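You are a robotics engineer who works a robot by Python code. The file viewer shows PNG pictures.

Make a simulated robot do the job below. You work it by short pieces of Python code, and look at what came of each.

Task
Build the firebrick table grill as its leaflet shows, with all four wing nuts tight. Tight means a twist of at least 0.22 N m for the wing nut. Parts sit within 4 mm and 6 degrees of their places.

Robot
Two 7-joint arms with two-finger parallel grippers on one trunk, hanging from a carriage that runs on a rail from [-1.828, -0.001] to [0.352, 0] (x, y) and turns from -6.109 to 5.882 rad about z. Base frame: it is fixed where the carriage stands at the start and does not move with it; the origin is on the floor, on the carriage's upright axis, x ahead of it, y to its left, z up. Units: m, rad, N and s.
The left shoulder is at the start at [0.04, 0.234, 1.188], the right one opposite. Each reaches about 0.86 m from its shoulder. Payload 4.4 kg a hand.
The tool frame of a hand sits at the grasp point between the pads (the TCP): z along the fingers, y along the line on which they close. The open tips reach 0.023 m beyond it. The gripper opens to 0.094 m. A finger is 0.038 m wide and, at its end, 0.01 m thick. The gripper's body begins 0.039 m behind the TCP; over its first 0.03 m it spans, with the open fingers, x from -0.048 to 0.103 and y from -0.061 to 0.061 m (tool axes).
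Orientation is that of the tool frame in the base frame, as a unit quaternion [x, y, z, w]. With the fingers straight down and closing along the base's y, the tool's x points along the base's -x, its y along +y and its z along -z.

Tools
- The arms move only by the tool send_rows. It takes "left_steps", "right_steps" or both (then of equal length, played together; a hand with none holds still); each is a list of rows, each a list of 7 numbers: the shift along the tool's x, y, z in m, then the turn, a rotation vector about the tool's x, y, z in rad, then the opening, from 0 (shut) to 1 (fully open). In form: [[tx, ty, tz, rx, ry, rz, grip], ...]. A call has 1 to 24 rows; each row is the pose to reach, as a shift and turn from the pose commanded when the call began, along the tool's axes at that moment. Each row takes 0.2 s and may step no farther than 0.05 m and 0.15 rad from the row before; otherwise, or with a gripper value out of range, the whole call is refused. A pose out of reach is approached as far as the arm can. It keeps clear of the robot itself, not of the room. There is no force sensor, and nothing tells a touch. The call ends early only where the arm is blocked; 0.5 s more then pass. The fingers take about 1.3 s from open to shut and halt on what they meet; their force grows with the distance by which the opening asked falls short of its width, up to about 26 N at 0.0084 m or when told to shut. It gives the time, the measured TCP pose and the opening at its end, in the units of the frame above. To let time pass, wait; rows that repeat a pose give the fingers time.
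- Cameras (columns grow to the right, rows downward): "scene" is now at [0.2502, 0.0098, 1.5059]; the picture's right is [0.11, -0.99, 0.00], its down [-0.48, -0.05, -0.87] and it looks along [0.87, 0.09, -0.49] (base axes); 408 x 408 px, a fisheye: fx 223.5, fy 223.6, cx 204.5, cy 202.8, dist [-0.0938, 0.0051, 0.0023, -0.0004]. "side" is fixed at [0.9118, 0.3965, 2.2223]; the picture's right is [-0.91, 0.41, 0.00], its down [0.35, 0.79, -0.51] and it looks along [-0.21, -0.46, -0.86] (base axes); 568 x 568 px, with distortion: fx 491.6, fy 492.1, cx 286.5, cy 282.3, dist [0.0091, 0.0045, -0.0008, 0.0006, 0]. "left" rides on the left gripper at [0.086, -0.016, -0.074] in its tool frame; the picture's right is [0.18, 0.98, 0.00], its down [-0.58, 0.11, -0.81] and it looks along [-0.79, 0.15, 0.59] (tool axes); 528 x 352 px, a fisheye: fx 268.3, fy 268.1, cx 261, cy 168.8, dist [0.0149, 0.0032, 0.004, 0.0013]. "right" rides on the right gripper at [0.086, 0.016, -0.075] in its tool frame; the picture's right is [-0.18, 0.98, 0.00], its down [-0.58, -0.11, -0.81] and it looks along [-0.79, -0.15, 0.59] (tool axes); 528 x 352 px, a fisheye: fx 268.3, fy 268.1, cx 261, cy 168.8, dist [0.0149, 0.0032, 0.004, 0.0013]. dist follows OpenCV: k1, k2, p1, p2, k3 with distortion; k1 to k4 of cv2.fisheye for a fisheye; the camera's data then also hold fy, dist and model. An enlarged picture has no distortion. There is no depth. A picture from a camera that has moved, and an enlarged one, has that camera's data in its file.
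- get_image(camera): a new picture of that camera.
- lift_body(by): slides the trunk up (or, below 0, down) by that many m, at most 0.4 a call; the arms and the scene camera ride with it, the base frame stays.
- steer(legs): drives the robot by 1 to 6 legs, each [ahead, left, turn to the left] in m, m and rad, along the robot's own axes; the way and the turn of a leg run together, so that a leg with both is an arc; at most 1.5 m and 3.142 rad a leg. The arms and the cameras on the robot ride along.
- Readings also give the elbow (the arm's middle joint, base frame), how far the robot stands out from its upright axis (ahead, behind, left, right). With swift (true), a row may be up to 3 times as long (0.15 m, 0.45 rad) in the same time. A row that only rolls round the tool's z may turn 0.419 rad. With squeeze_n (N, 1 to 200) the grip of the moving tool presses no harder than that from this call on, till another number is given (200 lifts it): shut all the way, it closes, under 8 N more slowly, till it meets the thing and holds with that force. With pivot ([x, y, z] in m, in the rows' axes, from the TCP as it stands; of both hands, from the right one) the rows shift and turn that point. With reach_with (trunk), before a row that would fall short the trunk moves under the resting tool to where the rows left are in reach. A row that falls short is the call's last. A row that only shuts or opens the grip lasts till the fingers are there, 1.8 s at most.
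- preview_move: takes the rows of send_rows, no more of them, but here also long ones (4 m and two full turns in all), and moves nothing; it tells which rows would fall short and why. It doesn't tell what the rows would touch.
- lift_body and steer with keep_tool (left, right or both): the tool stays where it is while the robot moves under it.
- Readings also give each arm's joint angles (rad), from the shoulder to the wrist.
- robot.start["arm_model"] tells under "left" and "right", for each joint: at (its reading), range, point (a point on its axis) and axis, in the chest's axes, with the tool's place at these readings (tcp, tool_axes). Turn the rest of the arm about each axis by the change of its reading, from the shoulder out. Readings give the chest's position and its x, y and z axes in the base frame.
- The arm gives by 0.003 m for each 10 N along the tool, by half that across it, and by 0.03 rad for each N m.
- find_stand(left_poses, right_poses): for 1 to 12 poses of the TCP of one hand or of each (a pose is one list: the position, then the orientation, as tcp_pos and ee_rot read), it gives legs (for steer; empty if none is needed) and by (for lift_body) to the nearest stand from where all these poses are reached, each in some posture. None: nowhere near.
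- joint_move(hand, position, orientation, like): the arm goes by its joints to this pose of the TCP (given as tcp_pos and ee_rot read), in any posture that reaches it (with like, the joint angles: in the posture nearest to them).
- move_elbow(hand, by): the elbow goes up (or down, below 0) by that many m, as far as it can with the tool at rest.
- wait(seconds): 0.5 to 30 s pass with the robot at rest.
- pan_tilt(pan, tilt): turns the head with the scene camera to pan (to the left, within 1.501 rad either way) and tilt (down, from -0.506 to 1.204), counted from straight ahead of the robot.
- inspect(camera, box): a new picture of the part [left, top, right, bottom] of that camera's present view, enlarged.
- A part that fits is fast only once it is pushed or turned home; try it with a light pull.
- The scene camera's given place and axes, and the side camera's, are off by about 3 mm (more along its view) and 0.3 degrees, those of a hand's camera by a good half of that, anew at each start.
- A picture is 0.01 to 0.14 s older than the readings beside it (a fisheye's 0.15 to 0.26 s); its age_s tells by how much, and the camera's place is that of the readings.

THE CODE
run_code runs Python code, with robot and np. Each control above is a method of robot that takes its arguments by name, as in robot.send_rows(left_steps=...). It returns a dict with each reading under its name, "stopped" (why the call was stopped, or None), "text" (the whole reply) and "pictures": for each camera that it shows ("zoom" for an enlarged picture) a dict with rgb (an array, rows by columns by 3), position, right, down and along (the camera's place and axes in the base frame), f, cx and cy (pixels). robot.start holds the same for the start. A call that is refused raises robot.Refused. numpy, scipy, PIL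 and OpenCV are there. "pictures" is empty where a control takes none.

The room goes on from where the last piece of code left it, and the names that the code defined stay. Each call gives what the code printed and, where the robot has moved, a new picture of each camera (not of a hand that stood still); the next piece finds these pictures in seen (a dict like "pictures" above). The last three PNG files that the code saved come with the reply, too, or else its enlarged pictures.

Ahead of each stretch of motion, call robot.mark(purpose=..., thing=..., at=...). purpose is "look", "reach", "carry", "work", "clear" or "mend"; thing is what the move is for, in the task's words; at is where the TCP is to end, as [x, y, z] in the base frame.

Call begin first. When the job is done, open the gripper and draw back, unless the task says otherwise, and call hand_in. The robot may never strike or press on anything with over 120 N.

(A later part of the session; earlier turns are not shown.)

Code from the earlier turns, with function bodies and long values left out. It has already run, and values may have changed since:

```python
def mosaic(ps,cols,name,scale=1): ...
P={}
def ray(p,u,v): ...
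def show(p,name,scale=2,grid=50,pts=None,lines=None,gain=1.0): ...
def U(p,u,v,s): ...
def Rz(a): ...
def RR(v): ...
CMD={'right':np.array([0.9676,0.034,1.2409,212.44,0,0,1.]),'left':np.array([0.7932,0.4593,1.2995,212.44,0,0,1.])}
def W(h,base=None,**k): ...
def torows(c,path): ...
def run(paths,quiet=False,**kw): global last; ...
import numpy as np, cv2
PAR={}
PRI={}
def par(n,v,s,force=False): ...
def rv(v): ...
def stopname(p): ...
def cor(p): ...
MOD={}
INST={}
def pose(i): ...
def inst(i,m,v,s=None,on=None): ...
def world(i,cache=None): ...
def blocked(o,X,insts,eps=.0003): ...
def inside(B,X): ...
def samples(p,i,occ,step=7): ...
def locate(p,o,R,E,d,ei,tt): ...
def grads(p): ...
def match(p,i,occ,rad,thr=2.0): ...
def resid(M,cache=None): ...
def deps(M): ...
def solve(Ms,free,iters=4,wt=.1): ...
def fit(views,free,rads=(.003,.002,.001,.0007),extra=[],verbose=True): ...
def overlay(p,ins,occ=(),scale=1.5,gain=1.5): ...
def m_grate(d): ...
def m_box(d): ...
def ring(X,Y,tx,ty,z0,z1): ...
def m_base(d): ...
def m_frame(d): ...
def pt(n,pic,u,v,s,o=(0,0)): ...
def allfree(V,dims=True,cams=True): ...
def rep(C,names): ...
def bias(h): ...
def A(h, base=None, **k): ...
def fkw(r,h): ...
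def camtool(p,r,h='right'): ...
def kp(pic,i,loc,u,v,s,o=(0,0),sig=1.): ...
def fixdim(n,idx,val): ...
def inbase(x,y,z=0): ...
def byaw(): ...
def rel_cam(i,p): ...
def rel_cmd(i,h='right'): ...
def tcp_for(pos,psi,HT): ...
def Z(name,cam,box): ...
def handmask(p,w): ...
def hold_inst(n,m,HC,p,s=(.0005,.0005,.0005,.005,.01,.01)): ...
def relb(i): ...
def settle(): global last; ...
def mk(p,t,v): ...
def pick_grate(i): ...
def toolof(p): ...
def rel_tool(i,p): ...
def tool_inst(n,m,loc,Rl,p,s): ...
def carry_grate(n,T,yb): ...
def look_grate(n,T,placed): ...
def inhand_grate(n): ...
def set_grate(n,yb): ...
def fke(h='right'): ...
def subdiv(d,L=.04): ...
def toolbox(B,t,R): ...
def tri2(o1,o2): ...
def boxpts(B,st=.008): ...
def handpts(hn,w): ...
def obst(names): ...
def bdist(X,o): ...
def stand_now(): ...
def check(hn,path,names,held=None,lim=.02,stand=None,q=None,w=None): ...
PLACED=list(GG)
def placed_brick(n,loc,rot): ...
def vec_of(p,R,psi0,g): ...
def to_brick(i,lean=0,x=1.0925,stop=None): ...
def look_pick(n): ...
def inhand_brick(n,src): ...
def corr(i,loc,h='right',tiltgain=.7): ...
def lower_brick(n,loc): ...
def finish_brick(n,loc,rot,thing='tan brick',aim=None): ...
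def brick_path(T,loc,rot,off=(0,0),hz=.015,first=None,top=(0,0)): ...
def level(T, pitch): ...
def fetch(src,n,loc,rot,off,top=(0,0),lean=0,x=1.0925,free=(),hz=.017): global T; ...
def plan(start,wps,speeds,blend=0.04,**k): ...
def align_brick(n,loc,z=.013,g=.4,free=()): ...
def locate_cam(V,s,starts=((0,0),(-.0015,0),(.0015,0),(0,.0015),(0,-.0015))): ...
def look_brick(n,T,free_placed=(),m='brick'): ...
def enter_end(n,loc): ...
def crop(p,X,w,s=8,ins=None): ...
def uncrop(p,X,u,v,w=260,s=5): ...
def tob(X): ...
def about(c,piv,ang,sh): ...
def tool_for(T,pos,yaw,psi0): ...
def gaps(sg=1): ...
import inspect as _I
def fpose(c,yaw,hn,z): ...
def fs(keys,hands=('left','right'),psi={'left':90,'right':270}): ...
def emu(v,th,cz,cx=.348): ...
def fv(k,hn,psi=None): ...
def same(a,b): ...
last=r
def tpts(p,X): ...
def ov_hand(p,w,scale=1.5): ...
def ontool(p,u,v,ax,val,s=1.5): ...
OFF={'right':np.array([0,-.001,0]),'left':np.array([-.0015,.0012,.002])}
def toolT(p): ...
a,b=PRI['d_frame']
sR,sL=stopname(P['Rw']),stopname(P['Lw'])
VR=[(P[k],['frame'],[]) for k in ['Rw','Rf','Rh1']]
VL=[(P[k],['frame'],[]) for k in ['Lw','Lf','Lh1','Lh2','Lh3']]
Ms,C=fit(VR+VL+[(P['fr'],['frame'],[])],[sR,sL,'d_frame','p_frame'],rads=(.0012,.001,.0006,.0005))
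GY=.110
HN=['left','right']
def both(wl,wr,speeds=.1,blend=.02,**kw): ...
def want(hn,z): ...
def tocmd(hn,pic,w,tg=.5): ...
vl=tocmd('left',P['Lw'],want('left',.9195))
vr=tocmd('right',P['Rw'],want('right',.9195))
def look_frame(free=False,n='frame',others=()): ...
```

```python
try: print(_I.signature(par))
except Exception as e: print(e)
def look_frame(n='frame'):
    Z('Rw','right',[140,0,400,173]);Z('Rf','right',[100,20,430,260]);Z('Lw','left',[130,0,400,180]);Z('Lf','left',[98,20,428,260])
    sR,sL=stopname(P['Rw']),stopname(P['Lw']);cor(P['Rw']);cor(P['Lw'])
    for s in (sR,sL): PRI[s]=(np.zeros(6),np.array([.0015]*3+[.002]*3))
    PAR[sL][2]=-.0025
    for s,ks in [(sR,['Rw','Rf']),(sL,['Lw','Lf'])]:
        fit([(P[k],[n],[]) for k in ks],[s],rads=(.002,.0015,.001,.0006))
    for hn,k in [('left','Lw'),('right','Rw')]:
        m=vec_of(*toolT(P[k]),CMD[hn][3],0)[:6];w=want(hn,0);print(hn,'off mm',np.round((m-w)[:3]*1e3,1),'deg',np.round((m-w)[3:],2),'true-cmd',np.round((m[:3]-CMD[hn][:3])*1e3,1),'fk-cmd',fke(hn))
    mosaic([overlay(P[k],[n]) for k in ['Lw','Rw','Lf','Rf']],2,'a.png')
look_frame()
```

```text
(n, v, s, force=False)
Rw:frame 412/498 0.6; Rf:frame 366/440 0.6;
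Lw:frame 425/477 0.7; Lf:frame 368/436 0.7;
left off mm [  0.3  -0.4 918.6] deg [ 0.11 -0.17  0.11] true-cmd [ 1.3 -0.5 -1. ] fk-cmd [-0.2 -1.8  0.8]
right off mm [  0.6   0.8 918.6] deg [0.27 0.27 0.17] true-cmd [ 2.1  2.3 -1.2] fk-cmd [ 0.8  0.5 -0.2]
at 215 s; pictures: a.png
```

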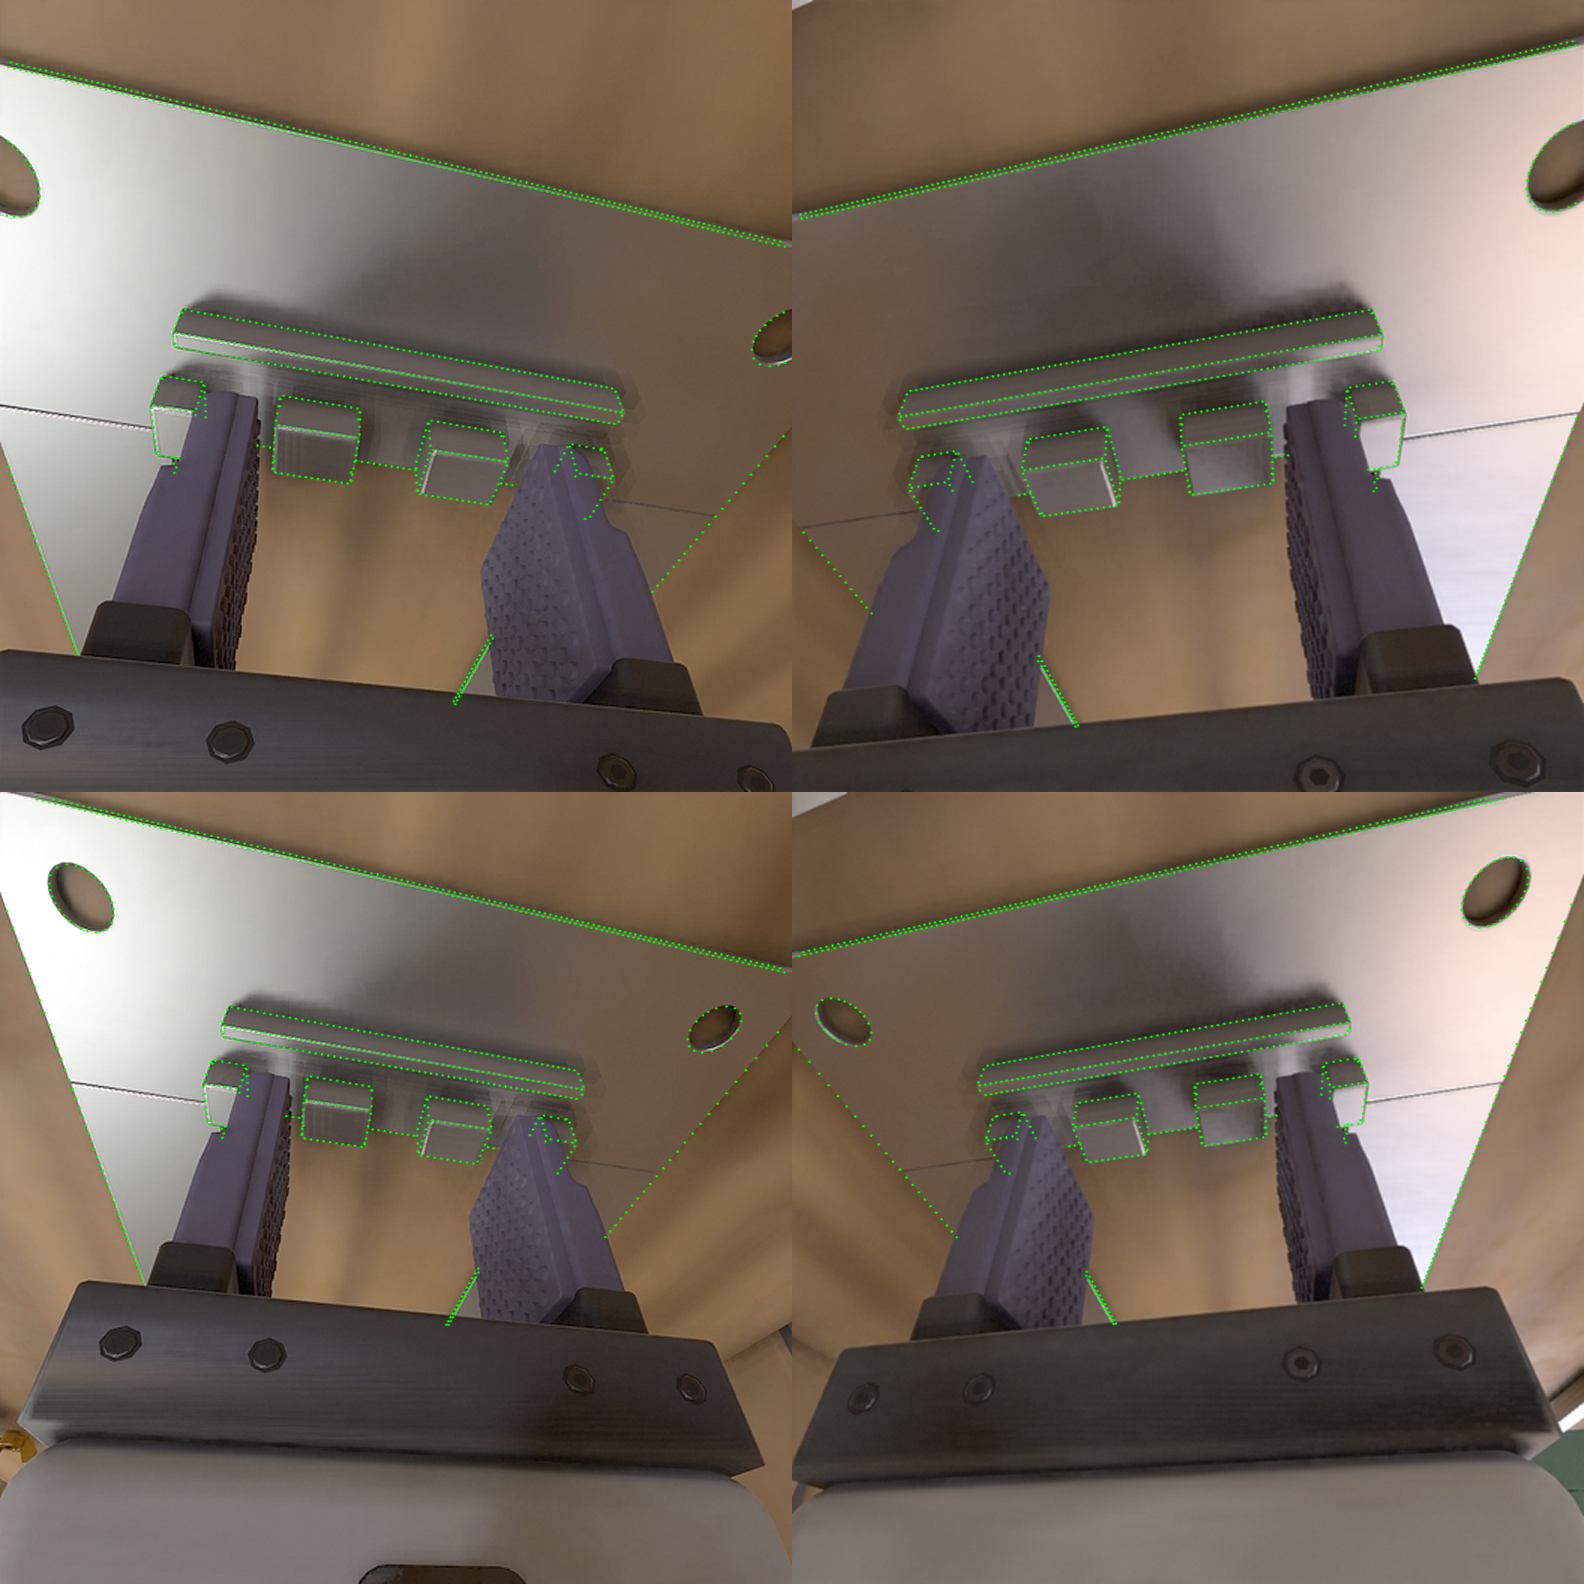

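```python
both([W('left',dz=-.0127,dx=-.0002)],[W('right',dz=-.0127,dx=-.0004,dy=-.0004,dpsi=-.15)],.03)
settle();look_frame()
```

```text
t=215.9 n=3 left cmd [ 0.9569  0.0607  0.907  90.0677  0.0745  0.1071  0.548 ] err mm [ 0.7 -1.5  0.4] deg [-0.07  0.06 -0.07] w 0.052 q [1.407, 0.932, -1.6, 1.719, 1.45, -1.426, -0.344] el [0.8183, 0.3532, 1.1194] chest 1.1618
t=215.9 n=3 right cmd [  0.9563  -0.1613   0.907  269.8921   0.0115  -0.1025   0.548 ] err mm [ 1.1 -0.2 -1. ] deg [ 0.15  0.1  -0.13] w 0.0517 q [1.464, -0.215, -1.716, 0.67, 1.604, -1.412, -1.105] el [0.6553, -0.2764, 1.1165] chest 1.1618
Rw:frame 385/454 0.6; Rf:frame 353/421 0.6;
Lw:frame 394/448 0.6; Lf:frame 375/421 0.6;
left off mm [  0.6  -0.3 906.7] deg [ 0.19 -0.14  0.06] true-cmd [ 1.8 -0.5 -0.2] fk-cmd [ 0.6 -0.8  1.2]
right off mm [  0.6  -1.5 906.3] deg [-0.25  0.26  0.23] true-cmd [ 2.5  0.4 -0.7] fk-cmd [ 0.7 -0.1 -0.1]
at 216 s; pictures: scene, right, left, side, a.png
```

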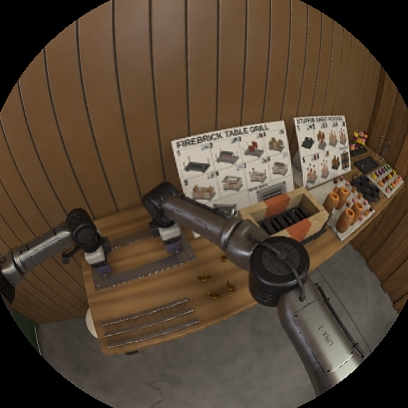

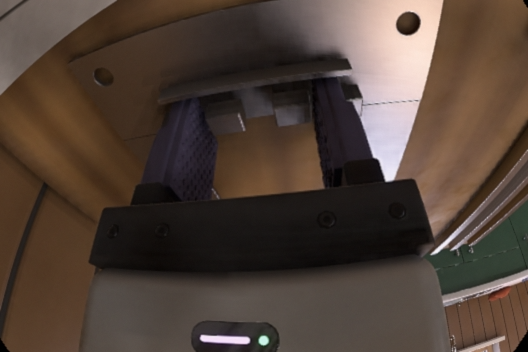

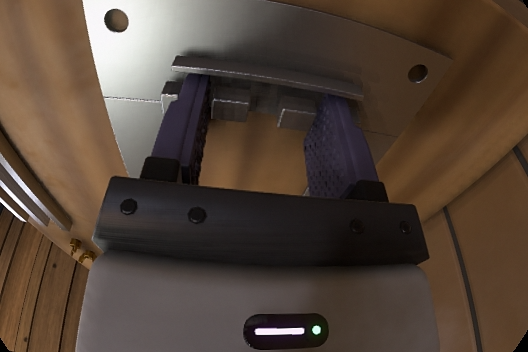

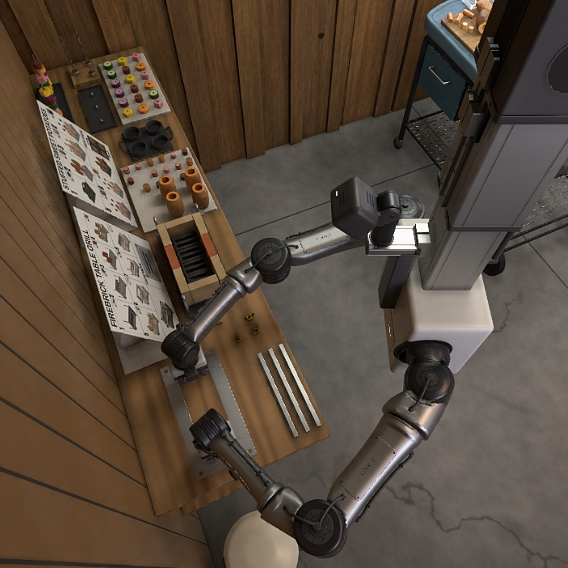

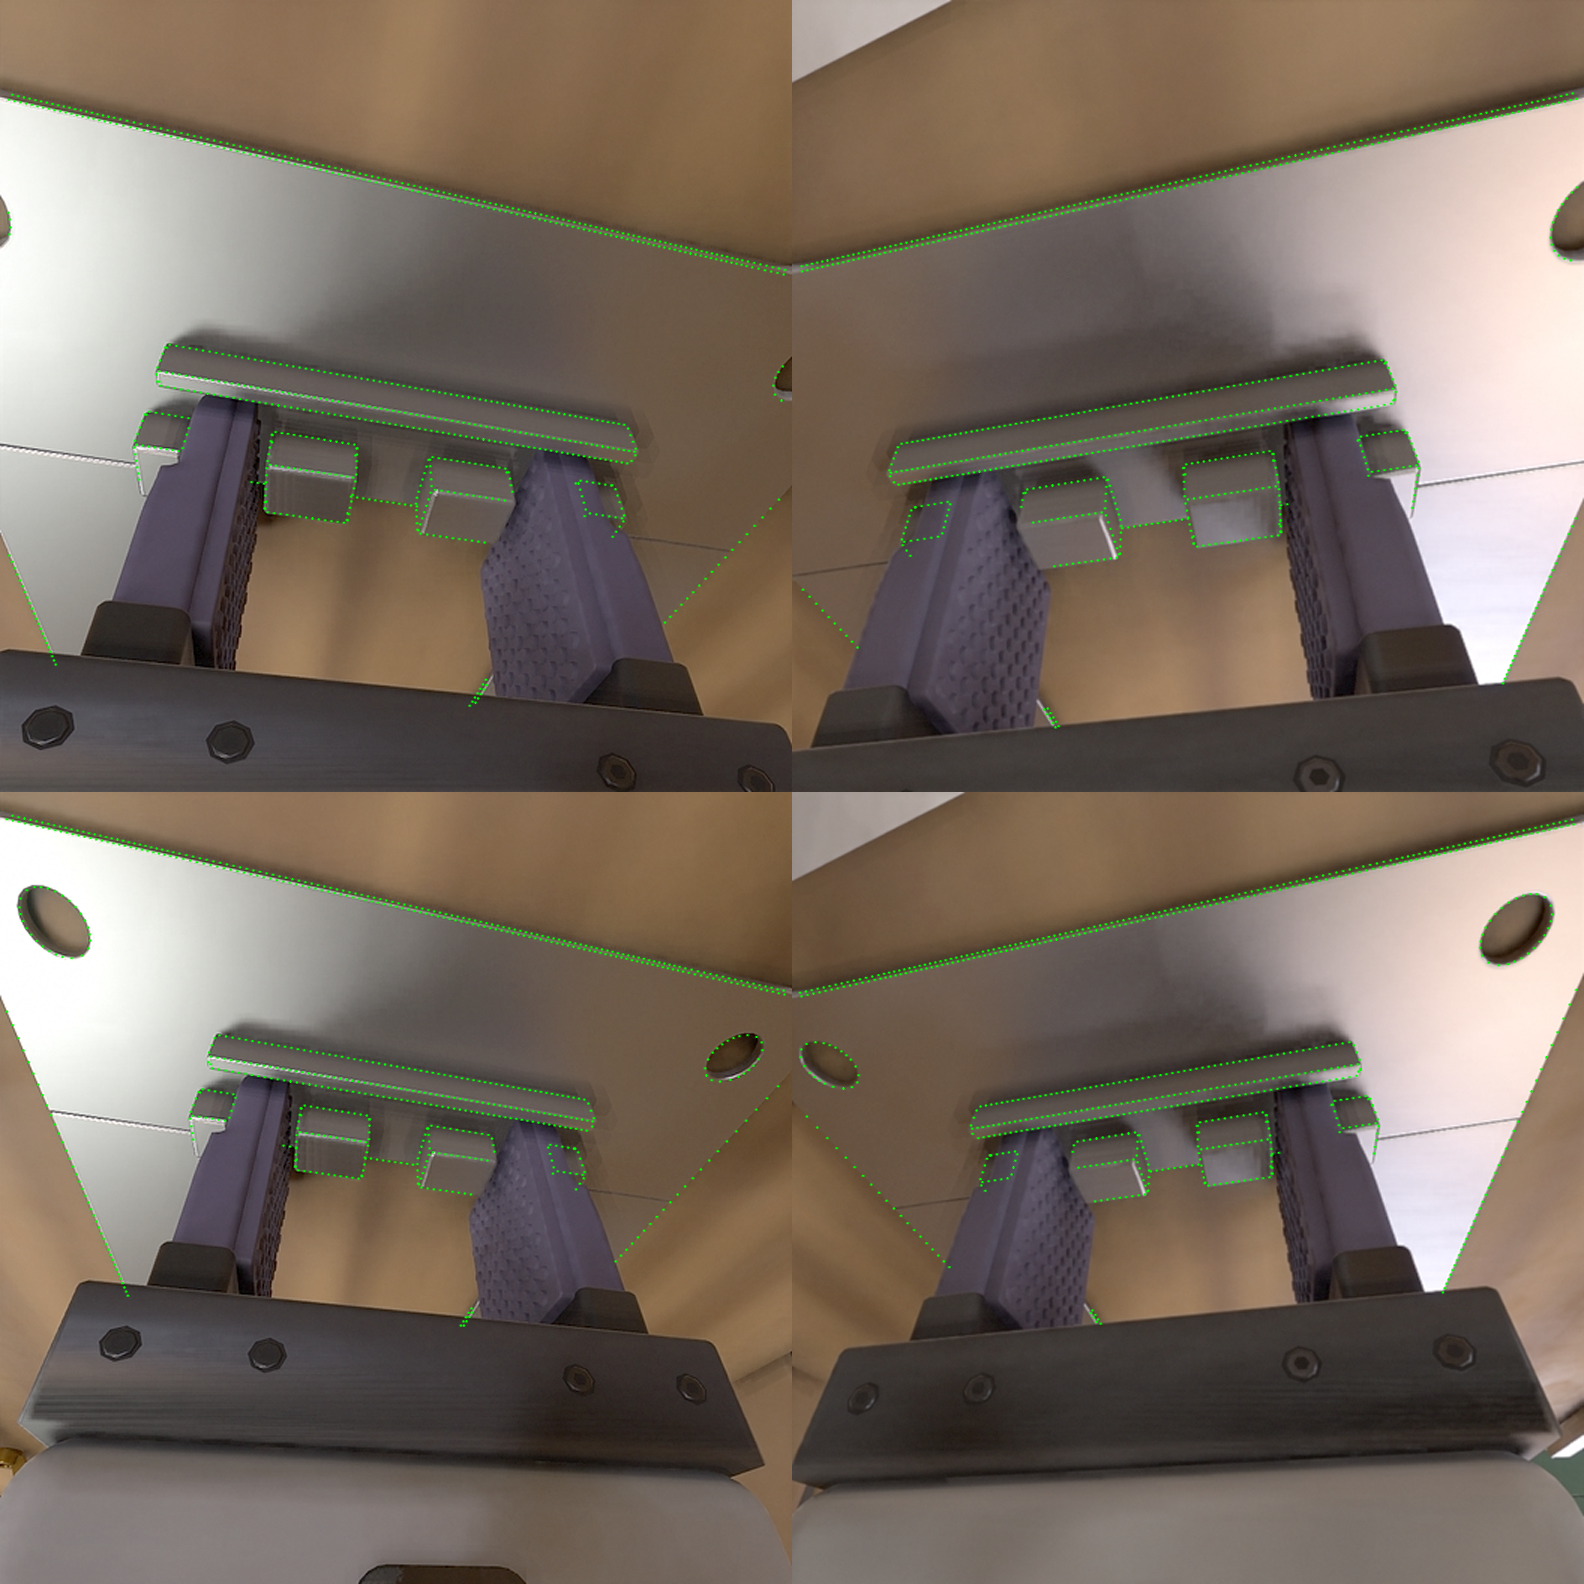

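```python
run({'left':np.array([W('left',g=0)]),'right':np.array([W('right',g=0)])})
F0=np.r_[pose('frame')[0],0,0,0,0];H0={hn:CMD[hn].copy() for hn in HN};FC=F0.copy()
def hands_for(F):
    D=rv(np.radians([F[4],F[5],0]))@Rz(np.radians(F[3]))
    return {hn:vec_of(F[:3]+D@(H0[hn][:3]-F0[:3]),D@RR(H0[hn]),H0[hn][3],0) for hn in HN}
def fpath(wps,speeds,blend=.03):
    p=plan(FC,wps,speeds,blend);H=[hands_for(F) for F in p];return p,{hn:np.array([a[hn] for a in H]) for hn in HN}
def fgo(wps,speeds,blend=.03,**kw):
    global FC
    p,H=fpath(wps,speeds,blend);r=run(H,**kw);FC=p[-1].copy();return r
def FW(base=None,**k): return W('right',FC if base is None else base,**k)
mk('carry','top frame',[.833,-.6,1.017])
fgo([FW(dz=.02)],.06)
settle();print(fke('left'),fke('right'))
```

```text
t=217.6 n=1 left cmd [ 0.9569  0.0607  0.907  90.0677  0.0745  0.1071  0.    ] err mm [ 0.5 -1.5  0.6] deg [-0.07  0.06 -0.07] w 0.0474 q [1.407, 0.934, -1.6, 1.721, 1.45, -1.426, -0.346] el [0.8183, 0.3532, 1.1194] chest 1.1618
t=217.6 n=1 right cmd [  0.9563  -0.1613   0.907  269.8921   0.0115  -0.1025   0.    ] err mm [ 0.7 -0.4 -1. ] deg [ 0.15  0.1  -0.13] w 0.0474 q [1.464, -0.215, -1.716, 0.67, 1.604, -1.414, -1.105] el [0.6553, -0.2764, 1.1165] chest 1.1618
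t=218.6 n=3 left cmd [ 0.9569  0.0607  0.927  90.0677  0.0745  0.1071  0.    ] err mm [-0.4  0.4 -2.8] deg [-0.48 -0.03 -0.23] w 0.0474 q [1.431, 0.942, -1.581, 1.733, 1.473, -1.459, -0.351] el [0.8187, 0.3538, 1.1259] chest 1.16
t=218.6 n=3 right cmd [  0.9563  -0.1613   0.927  269.8921   0.0115  -0.1025   0.    ] err mm [-0.6  0.3 -2.3] deg [-0.17  0.26 -0.38] w 0.0474 q [1.494, -0.199, -1.696, 0.709, 1.606, -1.443, -1.079] el [0.6553, -0.2835, 1.1286] chest 1.16
[-0.8 -0.4 -2.1] [-1.2  0.1 -1.7]
at 219 s; pictures: scene, right, left, side
```

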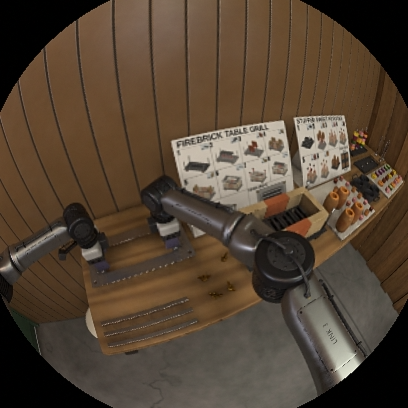

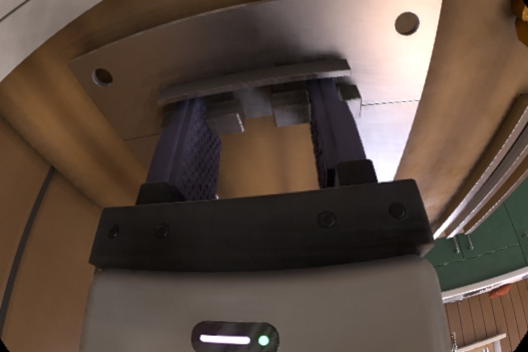

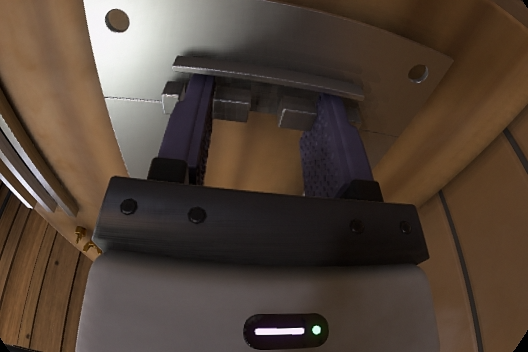

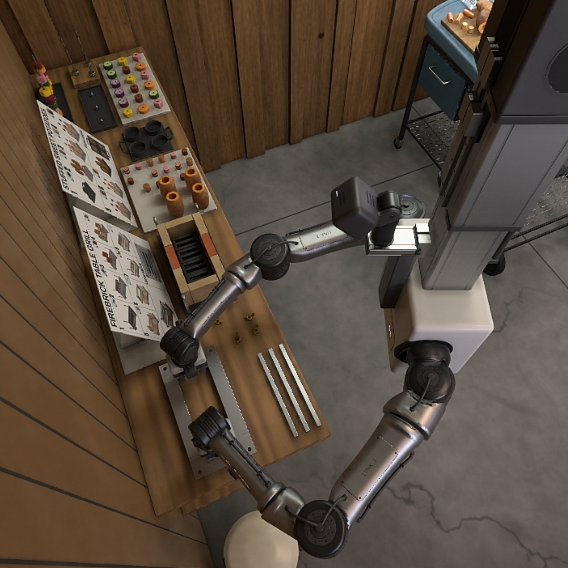

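```python
tb=pose('base')[0];dyaw=byaw()-np.degrees(PAR['p_frame'][3])
wps=[FW(x=.885,y=-.075,z=1.035),FW(x=.84,y=-.30,z=1.04,psi=dyaw/2),FW(x=tb[0],y=tb[1],z=1.04,psi=dyaw),FW(x=tb[0],y=tb[1],z=1.0215,psi=dyaw)]
p,H=fpath(wps,[.16,.18,.18,.05],[.06,.08,.015]);print(len(p))
t0,R0=pose('frame');Rr=RR(H0['right']);held=('frame',Rr.T@(t0-H0['right'][:3]-[0,0,.002]),Rr.T@R0,.047)
check('right',H['right'],['base']+PLACED,held=held,lim=.04);check('left',H['left'],['base']+PLACED,lim=.04,w=.047)
idx=np.unique(np.linspace(0,len(p)-1,24).round().astype(int))
print(robot.preview_move(**{hn+'_steps':torows(CMD[hn],H[hn][idx]) for hn in HN})['text'])
print(np.round(p[:,:4],3))
end={hn:H[hn][-1] for hn in HN}
print(robot.preview_move(**{hn+'_steps':torows(CMD[hn],[H[hn][8],H[hn][15],end[hn],W(hn,end[hn],dz=-.035,dy=-.006,dx=.005),W(hn,end[hn],dz=.02,dy=-.006,dx=.005)]) for hn in HN})['text'])
```

```text
19
ikerr 0.000 q [ 1.68  0.57 -1.64  0.86  1.65 -1.62 -1.69] n 19 ['fing-table 31@0', 'fing-base 34@8', 'fing-B6 37@18', 'fing-B4 35@18', 'fing-B2 34@18', 'held-table 25@0', 'held-leaf 7@3', 'held-base 8@18', 'held-B5 28@18', 'held-B7 28@18', 'held-B6 28@18', 'held-B8 28@18', 'held-B4 28@18', 'held-B3 28@18', 'held-B2 28@18', 'held-B1 28@18']
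ikerr 0.000 q [ 1.65 -0.27 -1.54  0.69  1.61 -1.64 -0.2 ] n 19 ['fing-table 31@0', 'fing-base 39@18', 'fing-B8 36@18', 'fing-B3 35@18', 'fing-B1 34@18']
every row is in reach
[[ 0.954 -0.051  0.907  0.   ]
 [ 0.942 -0.055  0.929  0.   ]
 [ 0.928 -0.06   0.956  0.   ]
 [ 0.913 -0.065  0.983 -0.   ]
 [ 0.898 -0.075  1.009 -0.011]
 [ 0.884 -0.097  1.028 -0.049]
 [ 0.874 -0.128  1.036 -0.114]
 [ 0.867 -0.163  1.037 -0.186]
 [ 0.861 -0.197  1.038 -0.259]
 [ 0.854 -0.231  1.038 -0.332]
 [ 0.848 -0.265  1.039 -0.408]
 [ 0.843 -0.3    1.04  -0.487]
 [ 0.84  -0.335  1.04  -0.569]
 [ 0.838 -0.37   1.04  -0.655]
 [ 0.837 -0.405  1.04  -0.743]
 [ 0.836 -0.44   1.04  -0.831]
 [ 0.835 -0.474  1.04  -0.917]
 [ 0.835 -0.489  1.029 -0.957]
 [ 0.835 -0.49   1.022 -0.958]]
every row is in reach
at 219 s; pictures: scene, side
```

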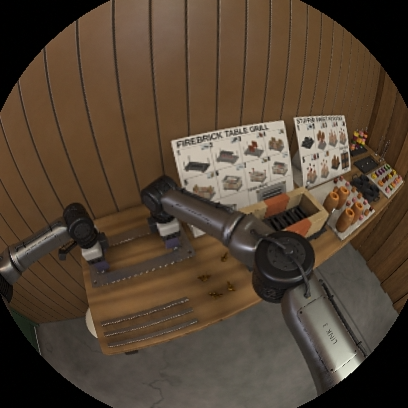

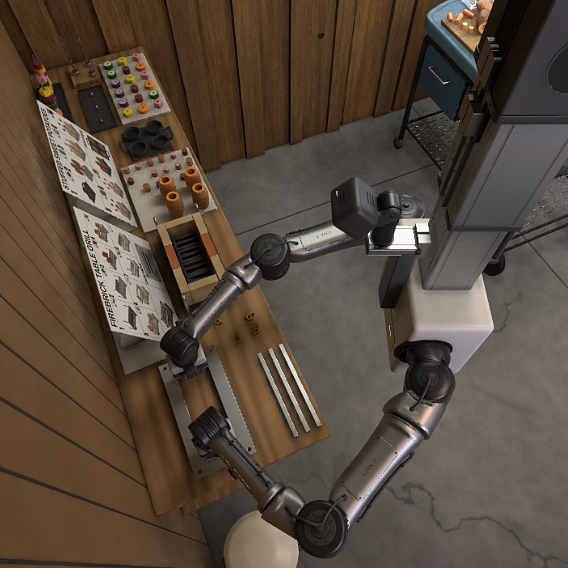

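```python
wps=[FW(x=.868,y=-.05,z=1.036),FW(x=.838,y=-.30,z=1.04,psi=dyaw/2),FW(x=tb[0],y=tb[1],z=1.04,psi=dyaw),FW(x=tb[0],y=tb[1],z=1.0205,psi=dyaw)]
sp=[.13,.15,.15,.05];bl=[.055,.08,.015]
p,H=fpath(wps,sp,bl);print(len(p))
check('right',H['right'],['base']+PLACED,held=held,lim=.027)
O=obst([]);dm=min(bdist((np.concatenate([boxpts(B,.006) for B in MOD['frame'](PAR['d_frame'])['B']])@Rz(np.radians(F[3])).T+F[:3]),O['leaf']) for F in p);print(dm)
if dm>.02:
    fgo(wps,sp,bl);settle();print(fke('left'),fke('right'))
```

```text
23
ikerr 0.000 q [ 1.67  0.57 -1.64  0.86  1.64 -1.62 -1.69] n 23 ['held-table 25@0', 'held-leaf 22@3', 'held-base 7@22', 'held-B8 27@22', 'held-B3 27@22']
0.02207686223749944
t=224.2 n=23 left cmd [ 0.8356 -0.3796  1.0475 89.1097  0.0762  0.1058  0.    ] err mm [-0.3  0.3 -0.9] deg [ 0.17 -0.03  0.16] w 0.0474 q [1.648, -0.267, -1.546, 0.693, 1.616, -1.634, -0.194] el [0.7411, -0.0661, 1.1887] chest 1.1596
t=224.2 n=23 right cmd [  0.8313  -0.6016   1.0476 268.934    0.0098  -0.1027   0.    ] err mm [ 1.   2.  -2.4] deg [ 0.15 -0.22  0.26] w 0.0474 q [1.679, 0.569, -1.658, 0.859, 1.663, -1.604, -1.695] el [0.5141, -0.5271, 1.1937] chest 1.1596
[-1.9  1.  -1.5] [ 0.4  1.9 -2.4]
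at 225 s; pictures: scene, right, left, side
```

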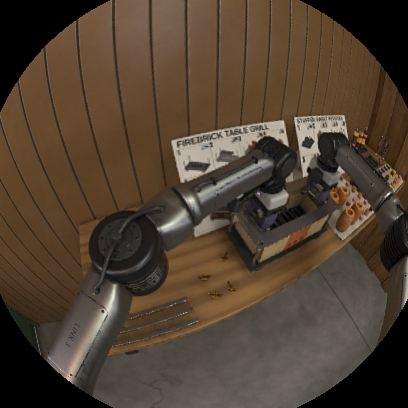

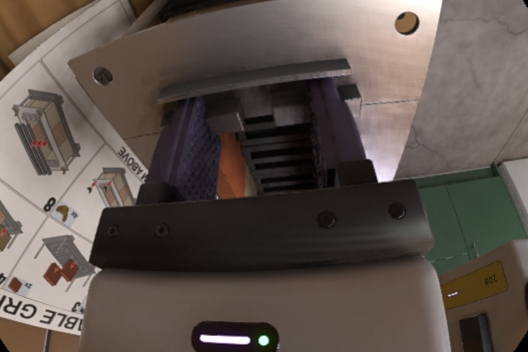

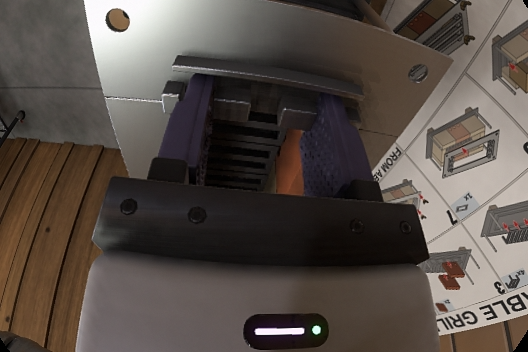

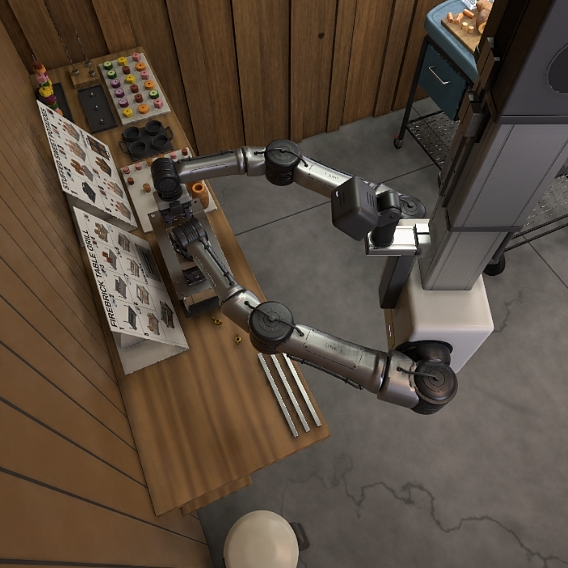

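```python
def look_top(init=True):
    Z('Rw','right',[140,0,400,173]);Z('Rf','right',[100,20,430,260]);Z('Lw','left',[130,0,400,180]);Z('Lf','left',[98,20,428,260])
    Z('Ra','right',[72,52,132,100]);Z('Rb','right',[376,0,436,48]);Z('La','left',[88,0,148,45]);Z('Lb','left',[388,50,448,98])
    Z('Ts','side',[138,195,262,319]);Z('Te','scene',[222,160,346,284]);Z('Te2','scene',[222,205,292,275])
    sR,sL,sE=[stopname(P[k]) for k in ('Rw','Lw','Te')]
    for k in ('Rw','Lw','Te'): cor(P[k])
    for s in (sR,sL): PRI[s]=(np.zeros(6),np.array([.002]*3+[.002]*3))
    PRI[sL][0][2]=-.0025;PAR[sL][2]=-.0025
    inst('FR','frame',[*(FC[:3]+[0,0,-.002]),np.radians(FC[3])+PAR['p_frame'][3],0,0],[.003]*3+[.02]*3)
    fit([(P[k],['base']+PLACED,['FR']) for k in ['Te','Te2']],[sE],rads=(.004,.003,.002,.001))
    for s,ks in [(sR,['Rw','Rf']),(sL,['Lw','Lf'])]: fit([(P[k],['FR'],[]) for k in ks],[s],rads=(.003,.002,.001),verbose=False)
    V=[(P[k],['FR','base']+PLACED,[]) for k in ['Rw','Rf','Lw','Lf','Ts','Te','Te2']]
    Ms,C=fit(V,[sR,sL,sE,'p_FR'],rads=(.002,.0012,.001,.0006))
    a,b=relb('FR');print('FR',np.round(a*1e3,1),np.round(b,2));rep(C,[sR,sL,sE])
    ins=['FR','base']+PLACED
    mosaic([overlay(P[k],ins,scale=792/P[k]['rgb'].shape[0]) for k in ['Lf','Rf','Ts','Te']],2,'a.png')
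    mosaic([overlay(P[k],['FR','base'],scale=1.2) for k in ['La','Lb','Ra','Rb']],2,'b.png')
look_top()
```

```text
Te:base 212/273 0.9; Te:G1 36/48 0.6; Te:G2 28/48 0.4; Te:G3 17/45 0.7; Te:G4 1/6 1.9; Te:B5 6/21 0.8; Te:B7 9/13 0.3; Te:B6 14/17 1.5; Te:B8 7/16 0.5; Te:B4 11/13 0.5; Te:B3 13/17 0.5; Te:B2 21/25 0.6; Te:B1 3/6 0.7; Te2:base 335/415 0.9; Te2:G1 26/33 0.8; Te2:G2 84/97 0.4; Te2:G3 40/106 0.6; Te2:G4 2/11 1.8; Te2:B5 5/18 0.8; Te2:B7 12/13 0.8; Te2:B6 5/5 2.0; Te2:B8 13/31 0.6; Te2:B3 27/32 1.0; Te2:B1 11/14 0.1;
Rw:FR 389/456 0.7; Rw:base 220/303 0.8; Rw:G2 62/90 0.7; Rw:G3 106/145 0.9; Rw:G4 110/128 0.7; Rw:B5 10/18 1.7; Rw:B1 1/2 1.4; Rf:FR 337/419 0.6; Rf:base 145/209 0.8; Rf:G2 59/73 0.5; Rf:G3 76/109 0.8; Rf:G4 74/97 0.4; Rf:B5 10/13 1.6; Rf:B1 1/1 1.4; Lw:FR 404/446 0.5; Lw:base 219/300 0.9; Lw:G1 84/120 0.7; Lw:G2 102/138 0.4; Lw:G3 75/107 0.4; Lw:B5 13/20 0.6; Lw:B6 5/9 0.1; Lf:FR 396/428 0.6; Lf:base 158/204 1.0; Lf:G1 61/99 0.6; Lf:G2 80/106 0.4; Lf:G3 60/89 0.5; Lf:B5 8/16 1.3; Lf:B6 4/7 0.6; Ts:FR 601/849 0.8; Ts:base 215/426 0.8; Ts:G1 47/193 1.2; Ts:G2 29/188 1.3; Ts:G3 31/181 1.4; Ts:G4 7/24 0.3; Ts:B5 19/19 1.5; Ts:B7 12/47 1.1; Ts:B6 22/23 0.4; Ts:B8 6/18 0.4; Ts:B4 7/28 0.6; Ts:B3 1/28 1.2; Ts:B2 43/60 1.2; Ts:B1 10/17 0.6; Te:FR 325/483 0.7; Te:base 208/273 0.9; Te:G1 36/48 0.7; Te:G2 28/48 0.3; Te:G3 18/45 0.7; Te:G4 1/6 1.8; Te:B5 6/21 0.9; Te:B7 10/13 1.1; Te:B6 14/17 1.4; Te:B8 6/16 0.6; Te:B4 11/13 0.6; Te:B3 13/17 0.4; Te:B2 21/25 0.5; Te:B1 3/6 0.7; Te2:FR 266/341 0.6; Te2:base 323/415 0.9; Te2:G1 26/33 1.0; Te2:G2 85/97 0.3; Te2:G3 41/106 0.6; Te2:G4 1/11 0.8; Te2:B5 5/18 0.6; Te2:B7 12/13 0.7; Te2:B6 4/5 1.8; Te2:B8 15/31 0.7; Te2:B3 27/32 0.9; Te2:B1 11/14 0.1;
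FR [ -0.1   0.5 114. ] [ 0.21 -0.06  0.14]
st_right_0.8157_-0.6874_1.1207 [ 0.3 -2.2  1.8 -1.1 -0.5 -0.2] +- [0.3 0.3 0.1 1.  1.1 1.1]
st_left_0.8197_-0.2928_1.1202 [ 0.7  1.9 -1.3  1.   1.7  1.9] +- [0.3 0.2 0.1 0.8 1.1 1.1]
st_scene_0.5649_-0.0993_1.4525 [ 0.3  0.  -0.2 -0.5  0.2  1.5] +- [0.4 0.5 0.4 0.7 0.6 0.8]
at 225 s; pictures: a.png, b.png
```

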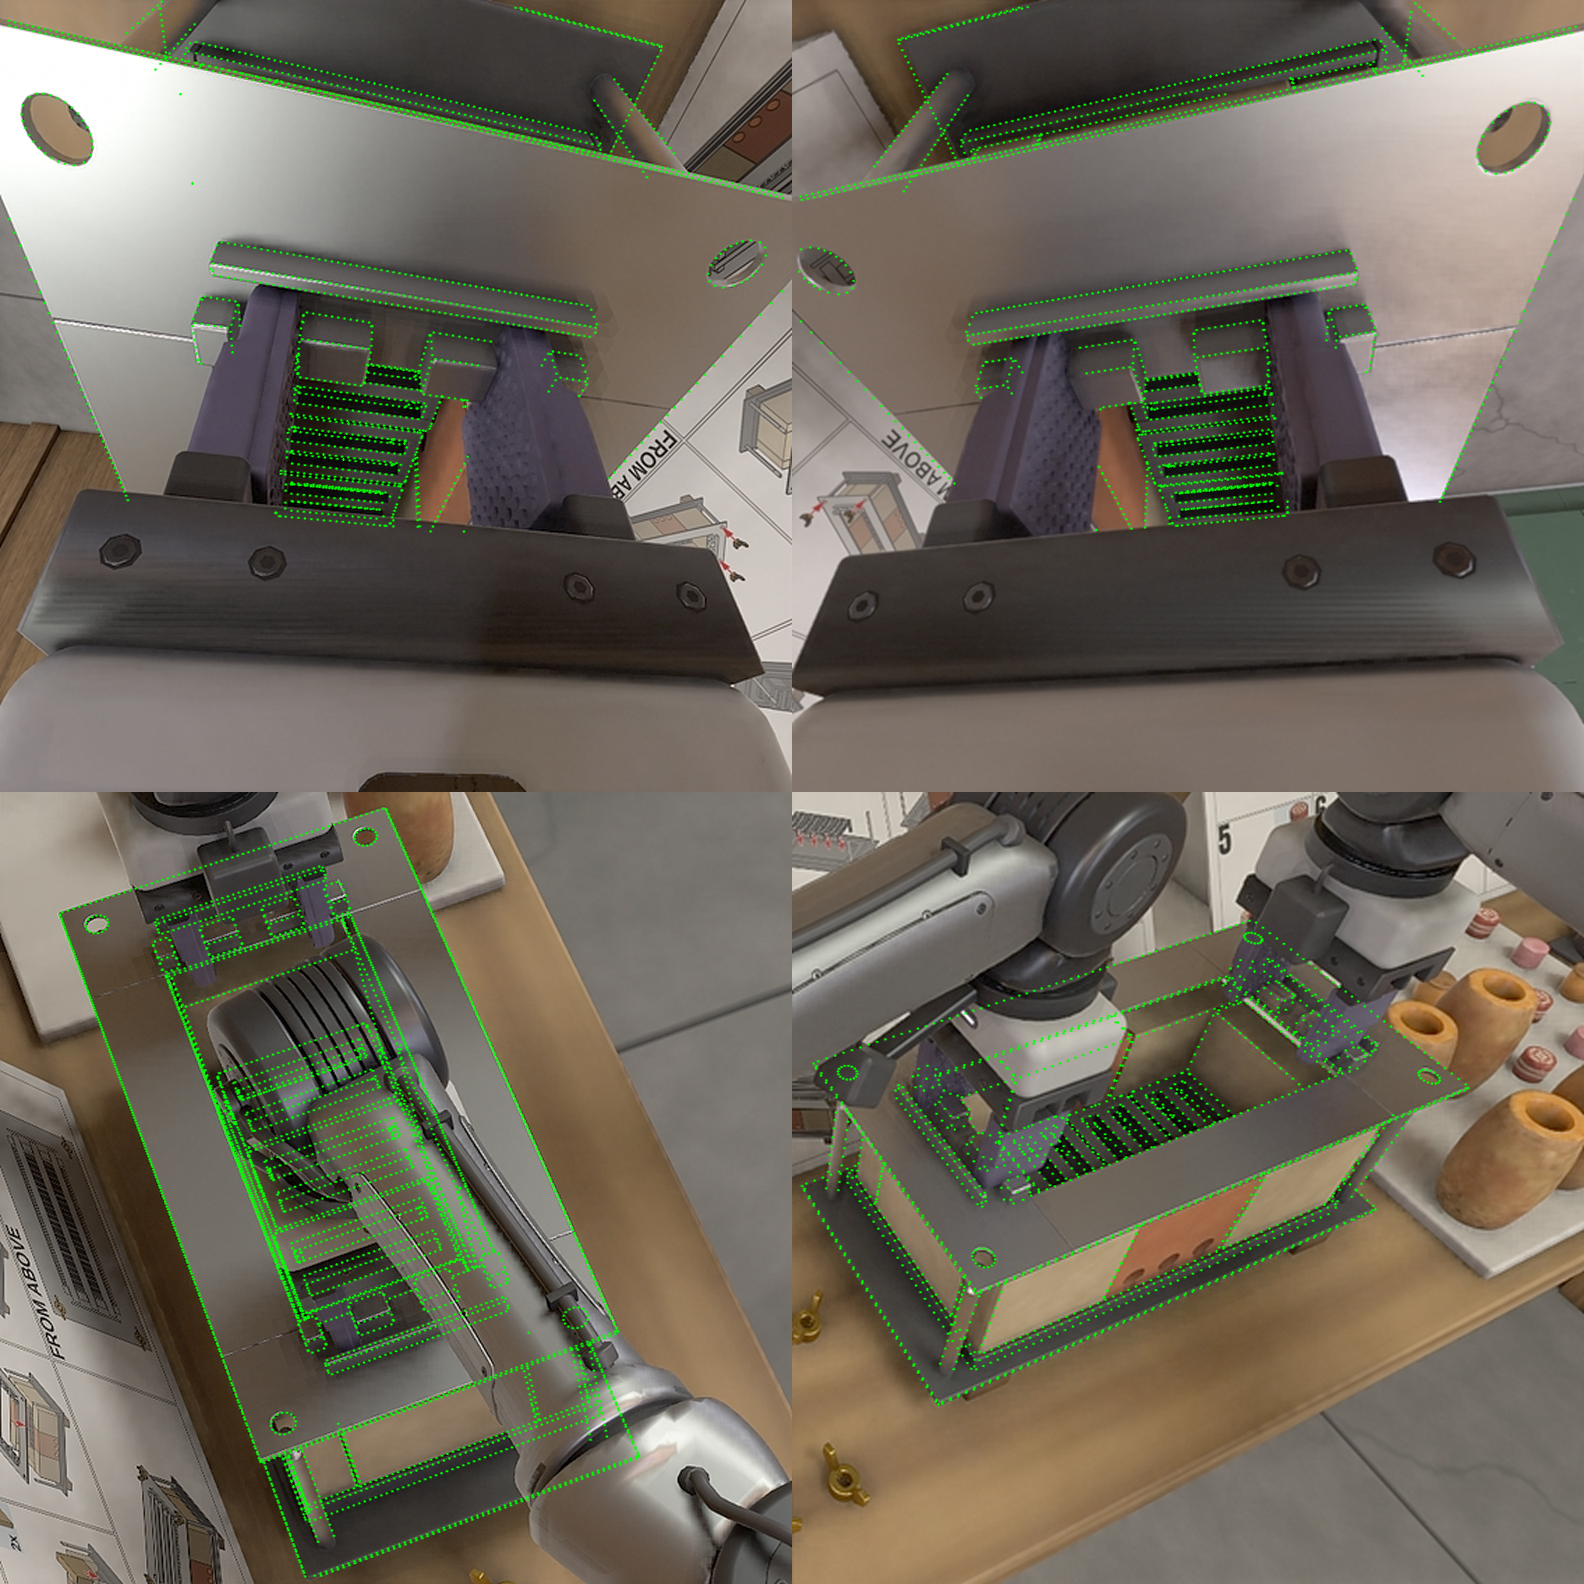

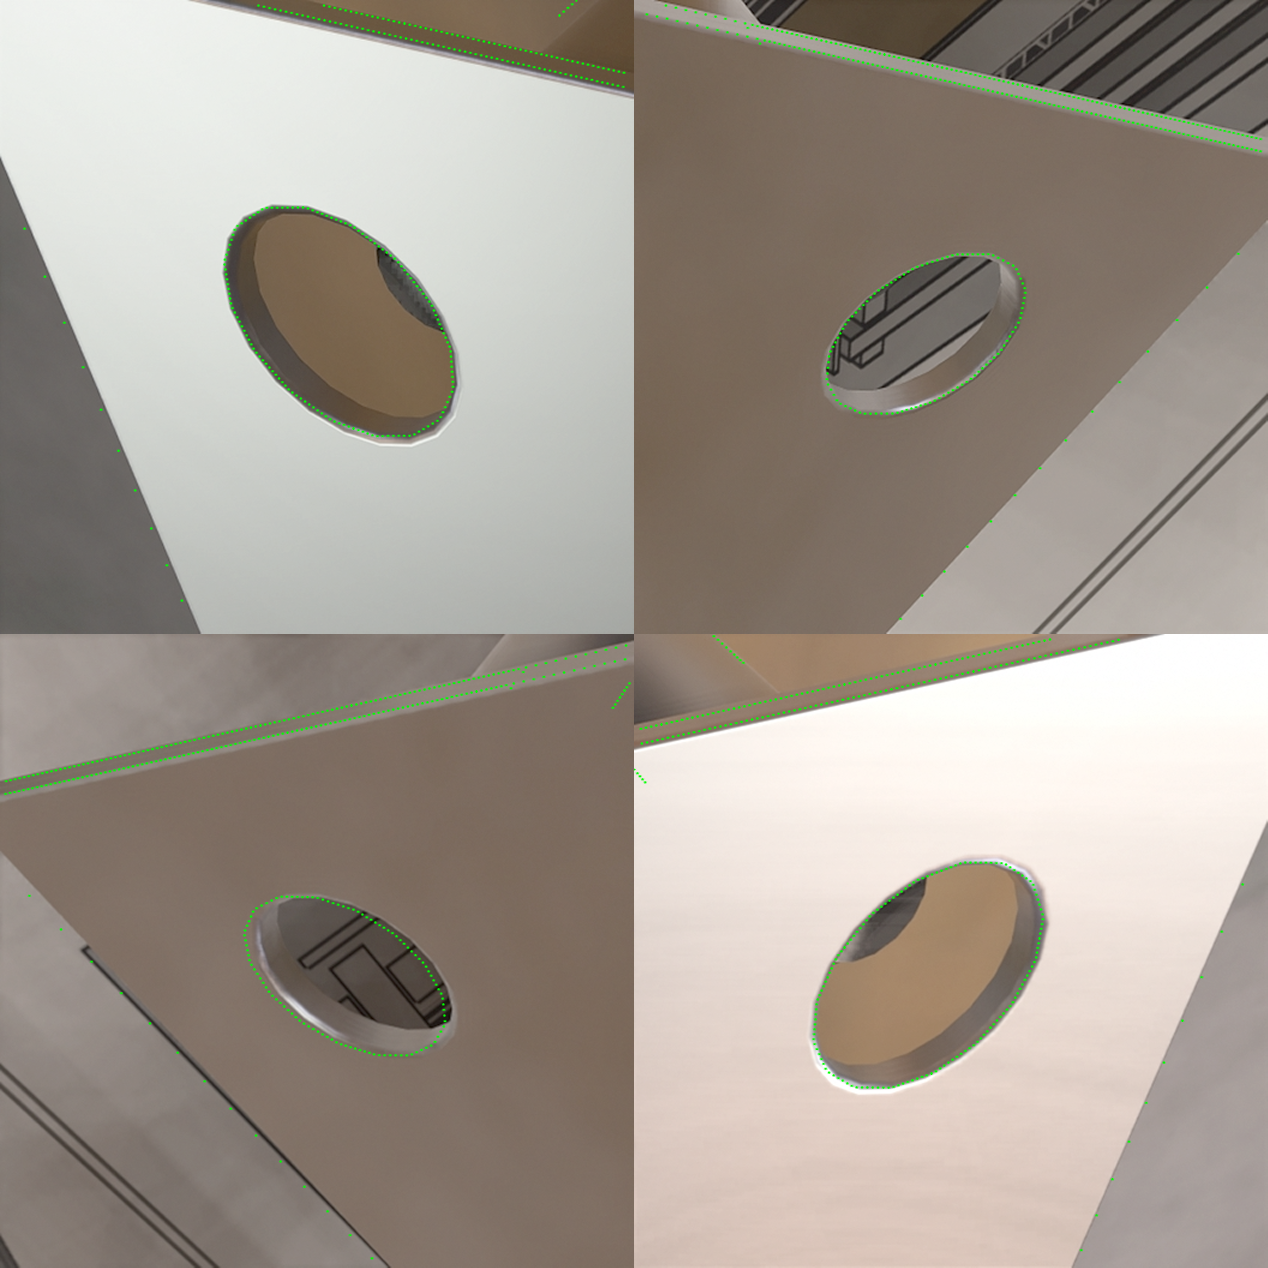

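```python
print(np.round(PAR['d_base']*1e3,1))
def studov(k,scale=1.2):
    L=[]
    for a in(-1,1):
        for b in(-1,1):
            for r_,z in[(.003,.1066),(.004,.1056)]:
                c=[inbase(a*.0681+r_*np.cos(t),b*.1513+r_*np.sin(t),z) for t in np.linspace(0,2*np.pi,25)]
                if (c[0]-P[k]['position'])@P[k]['along']>.02: L+=list(zip(c[:-1],c[1:]))
    return show(cor(P[k]),None,scale*528/P[k]['rgb'].shape[0],lines=L,gain=2)
Z('S1','side',[172,284,196,308]);Z('E1','scene',[244,224,262,246])
mosaic([studov(k) for k in ['La','Rb','S1','E1']],2,'a.png')
```

```text
[ 83.  165.1   2.   43.7 106.5   2.2   7.5  73.8 136.8   2.7  10.6  68.1 151.3   3.9 106.6]
at 225 s; pictures: a.png
```

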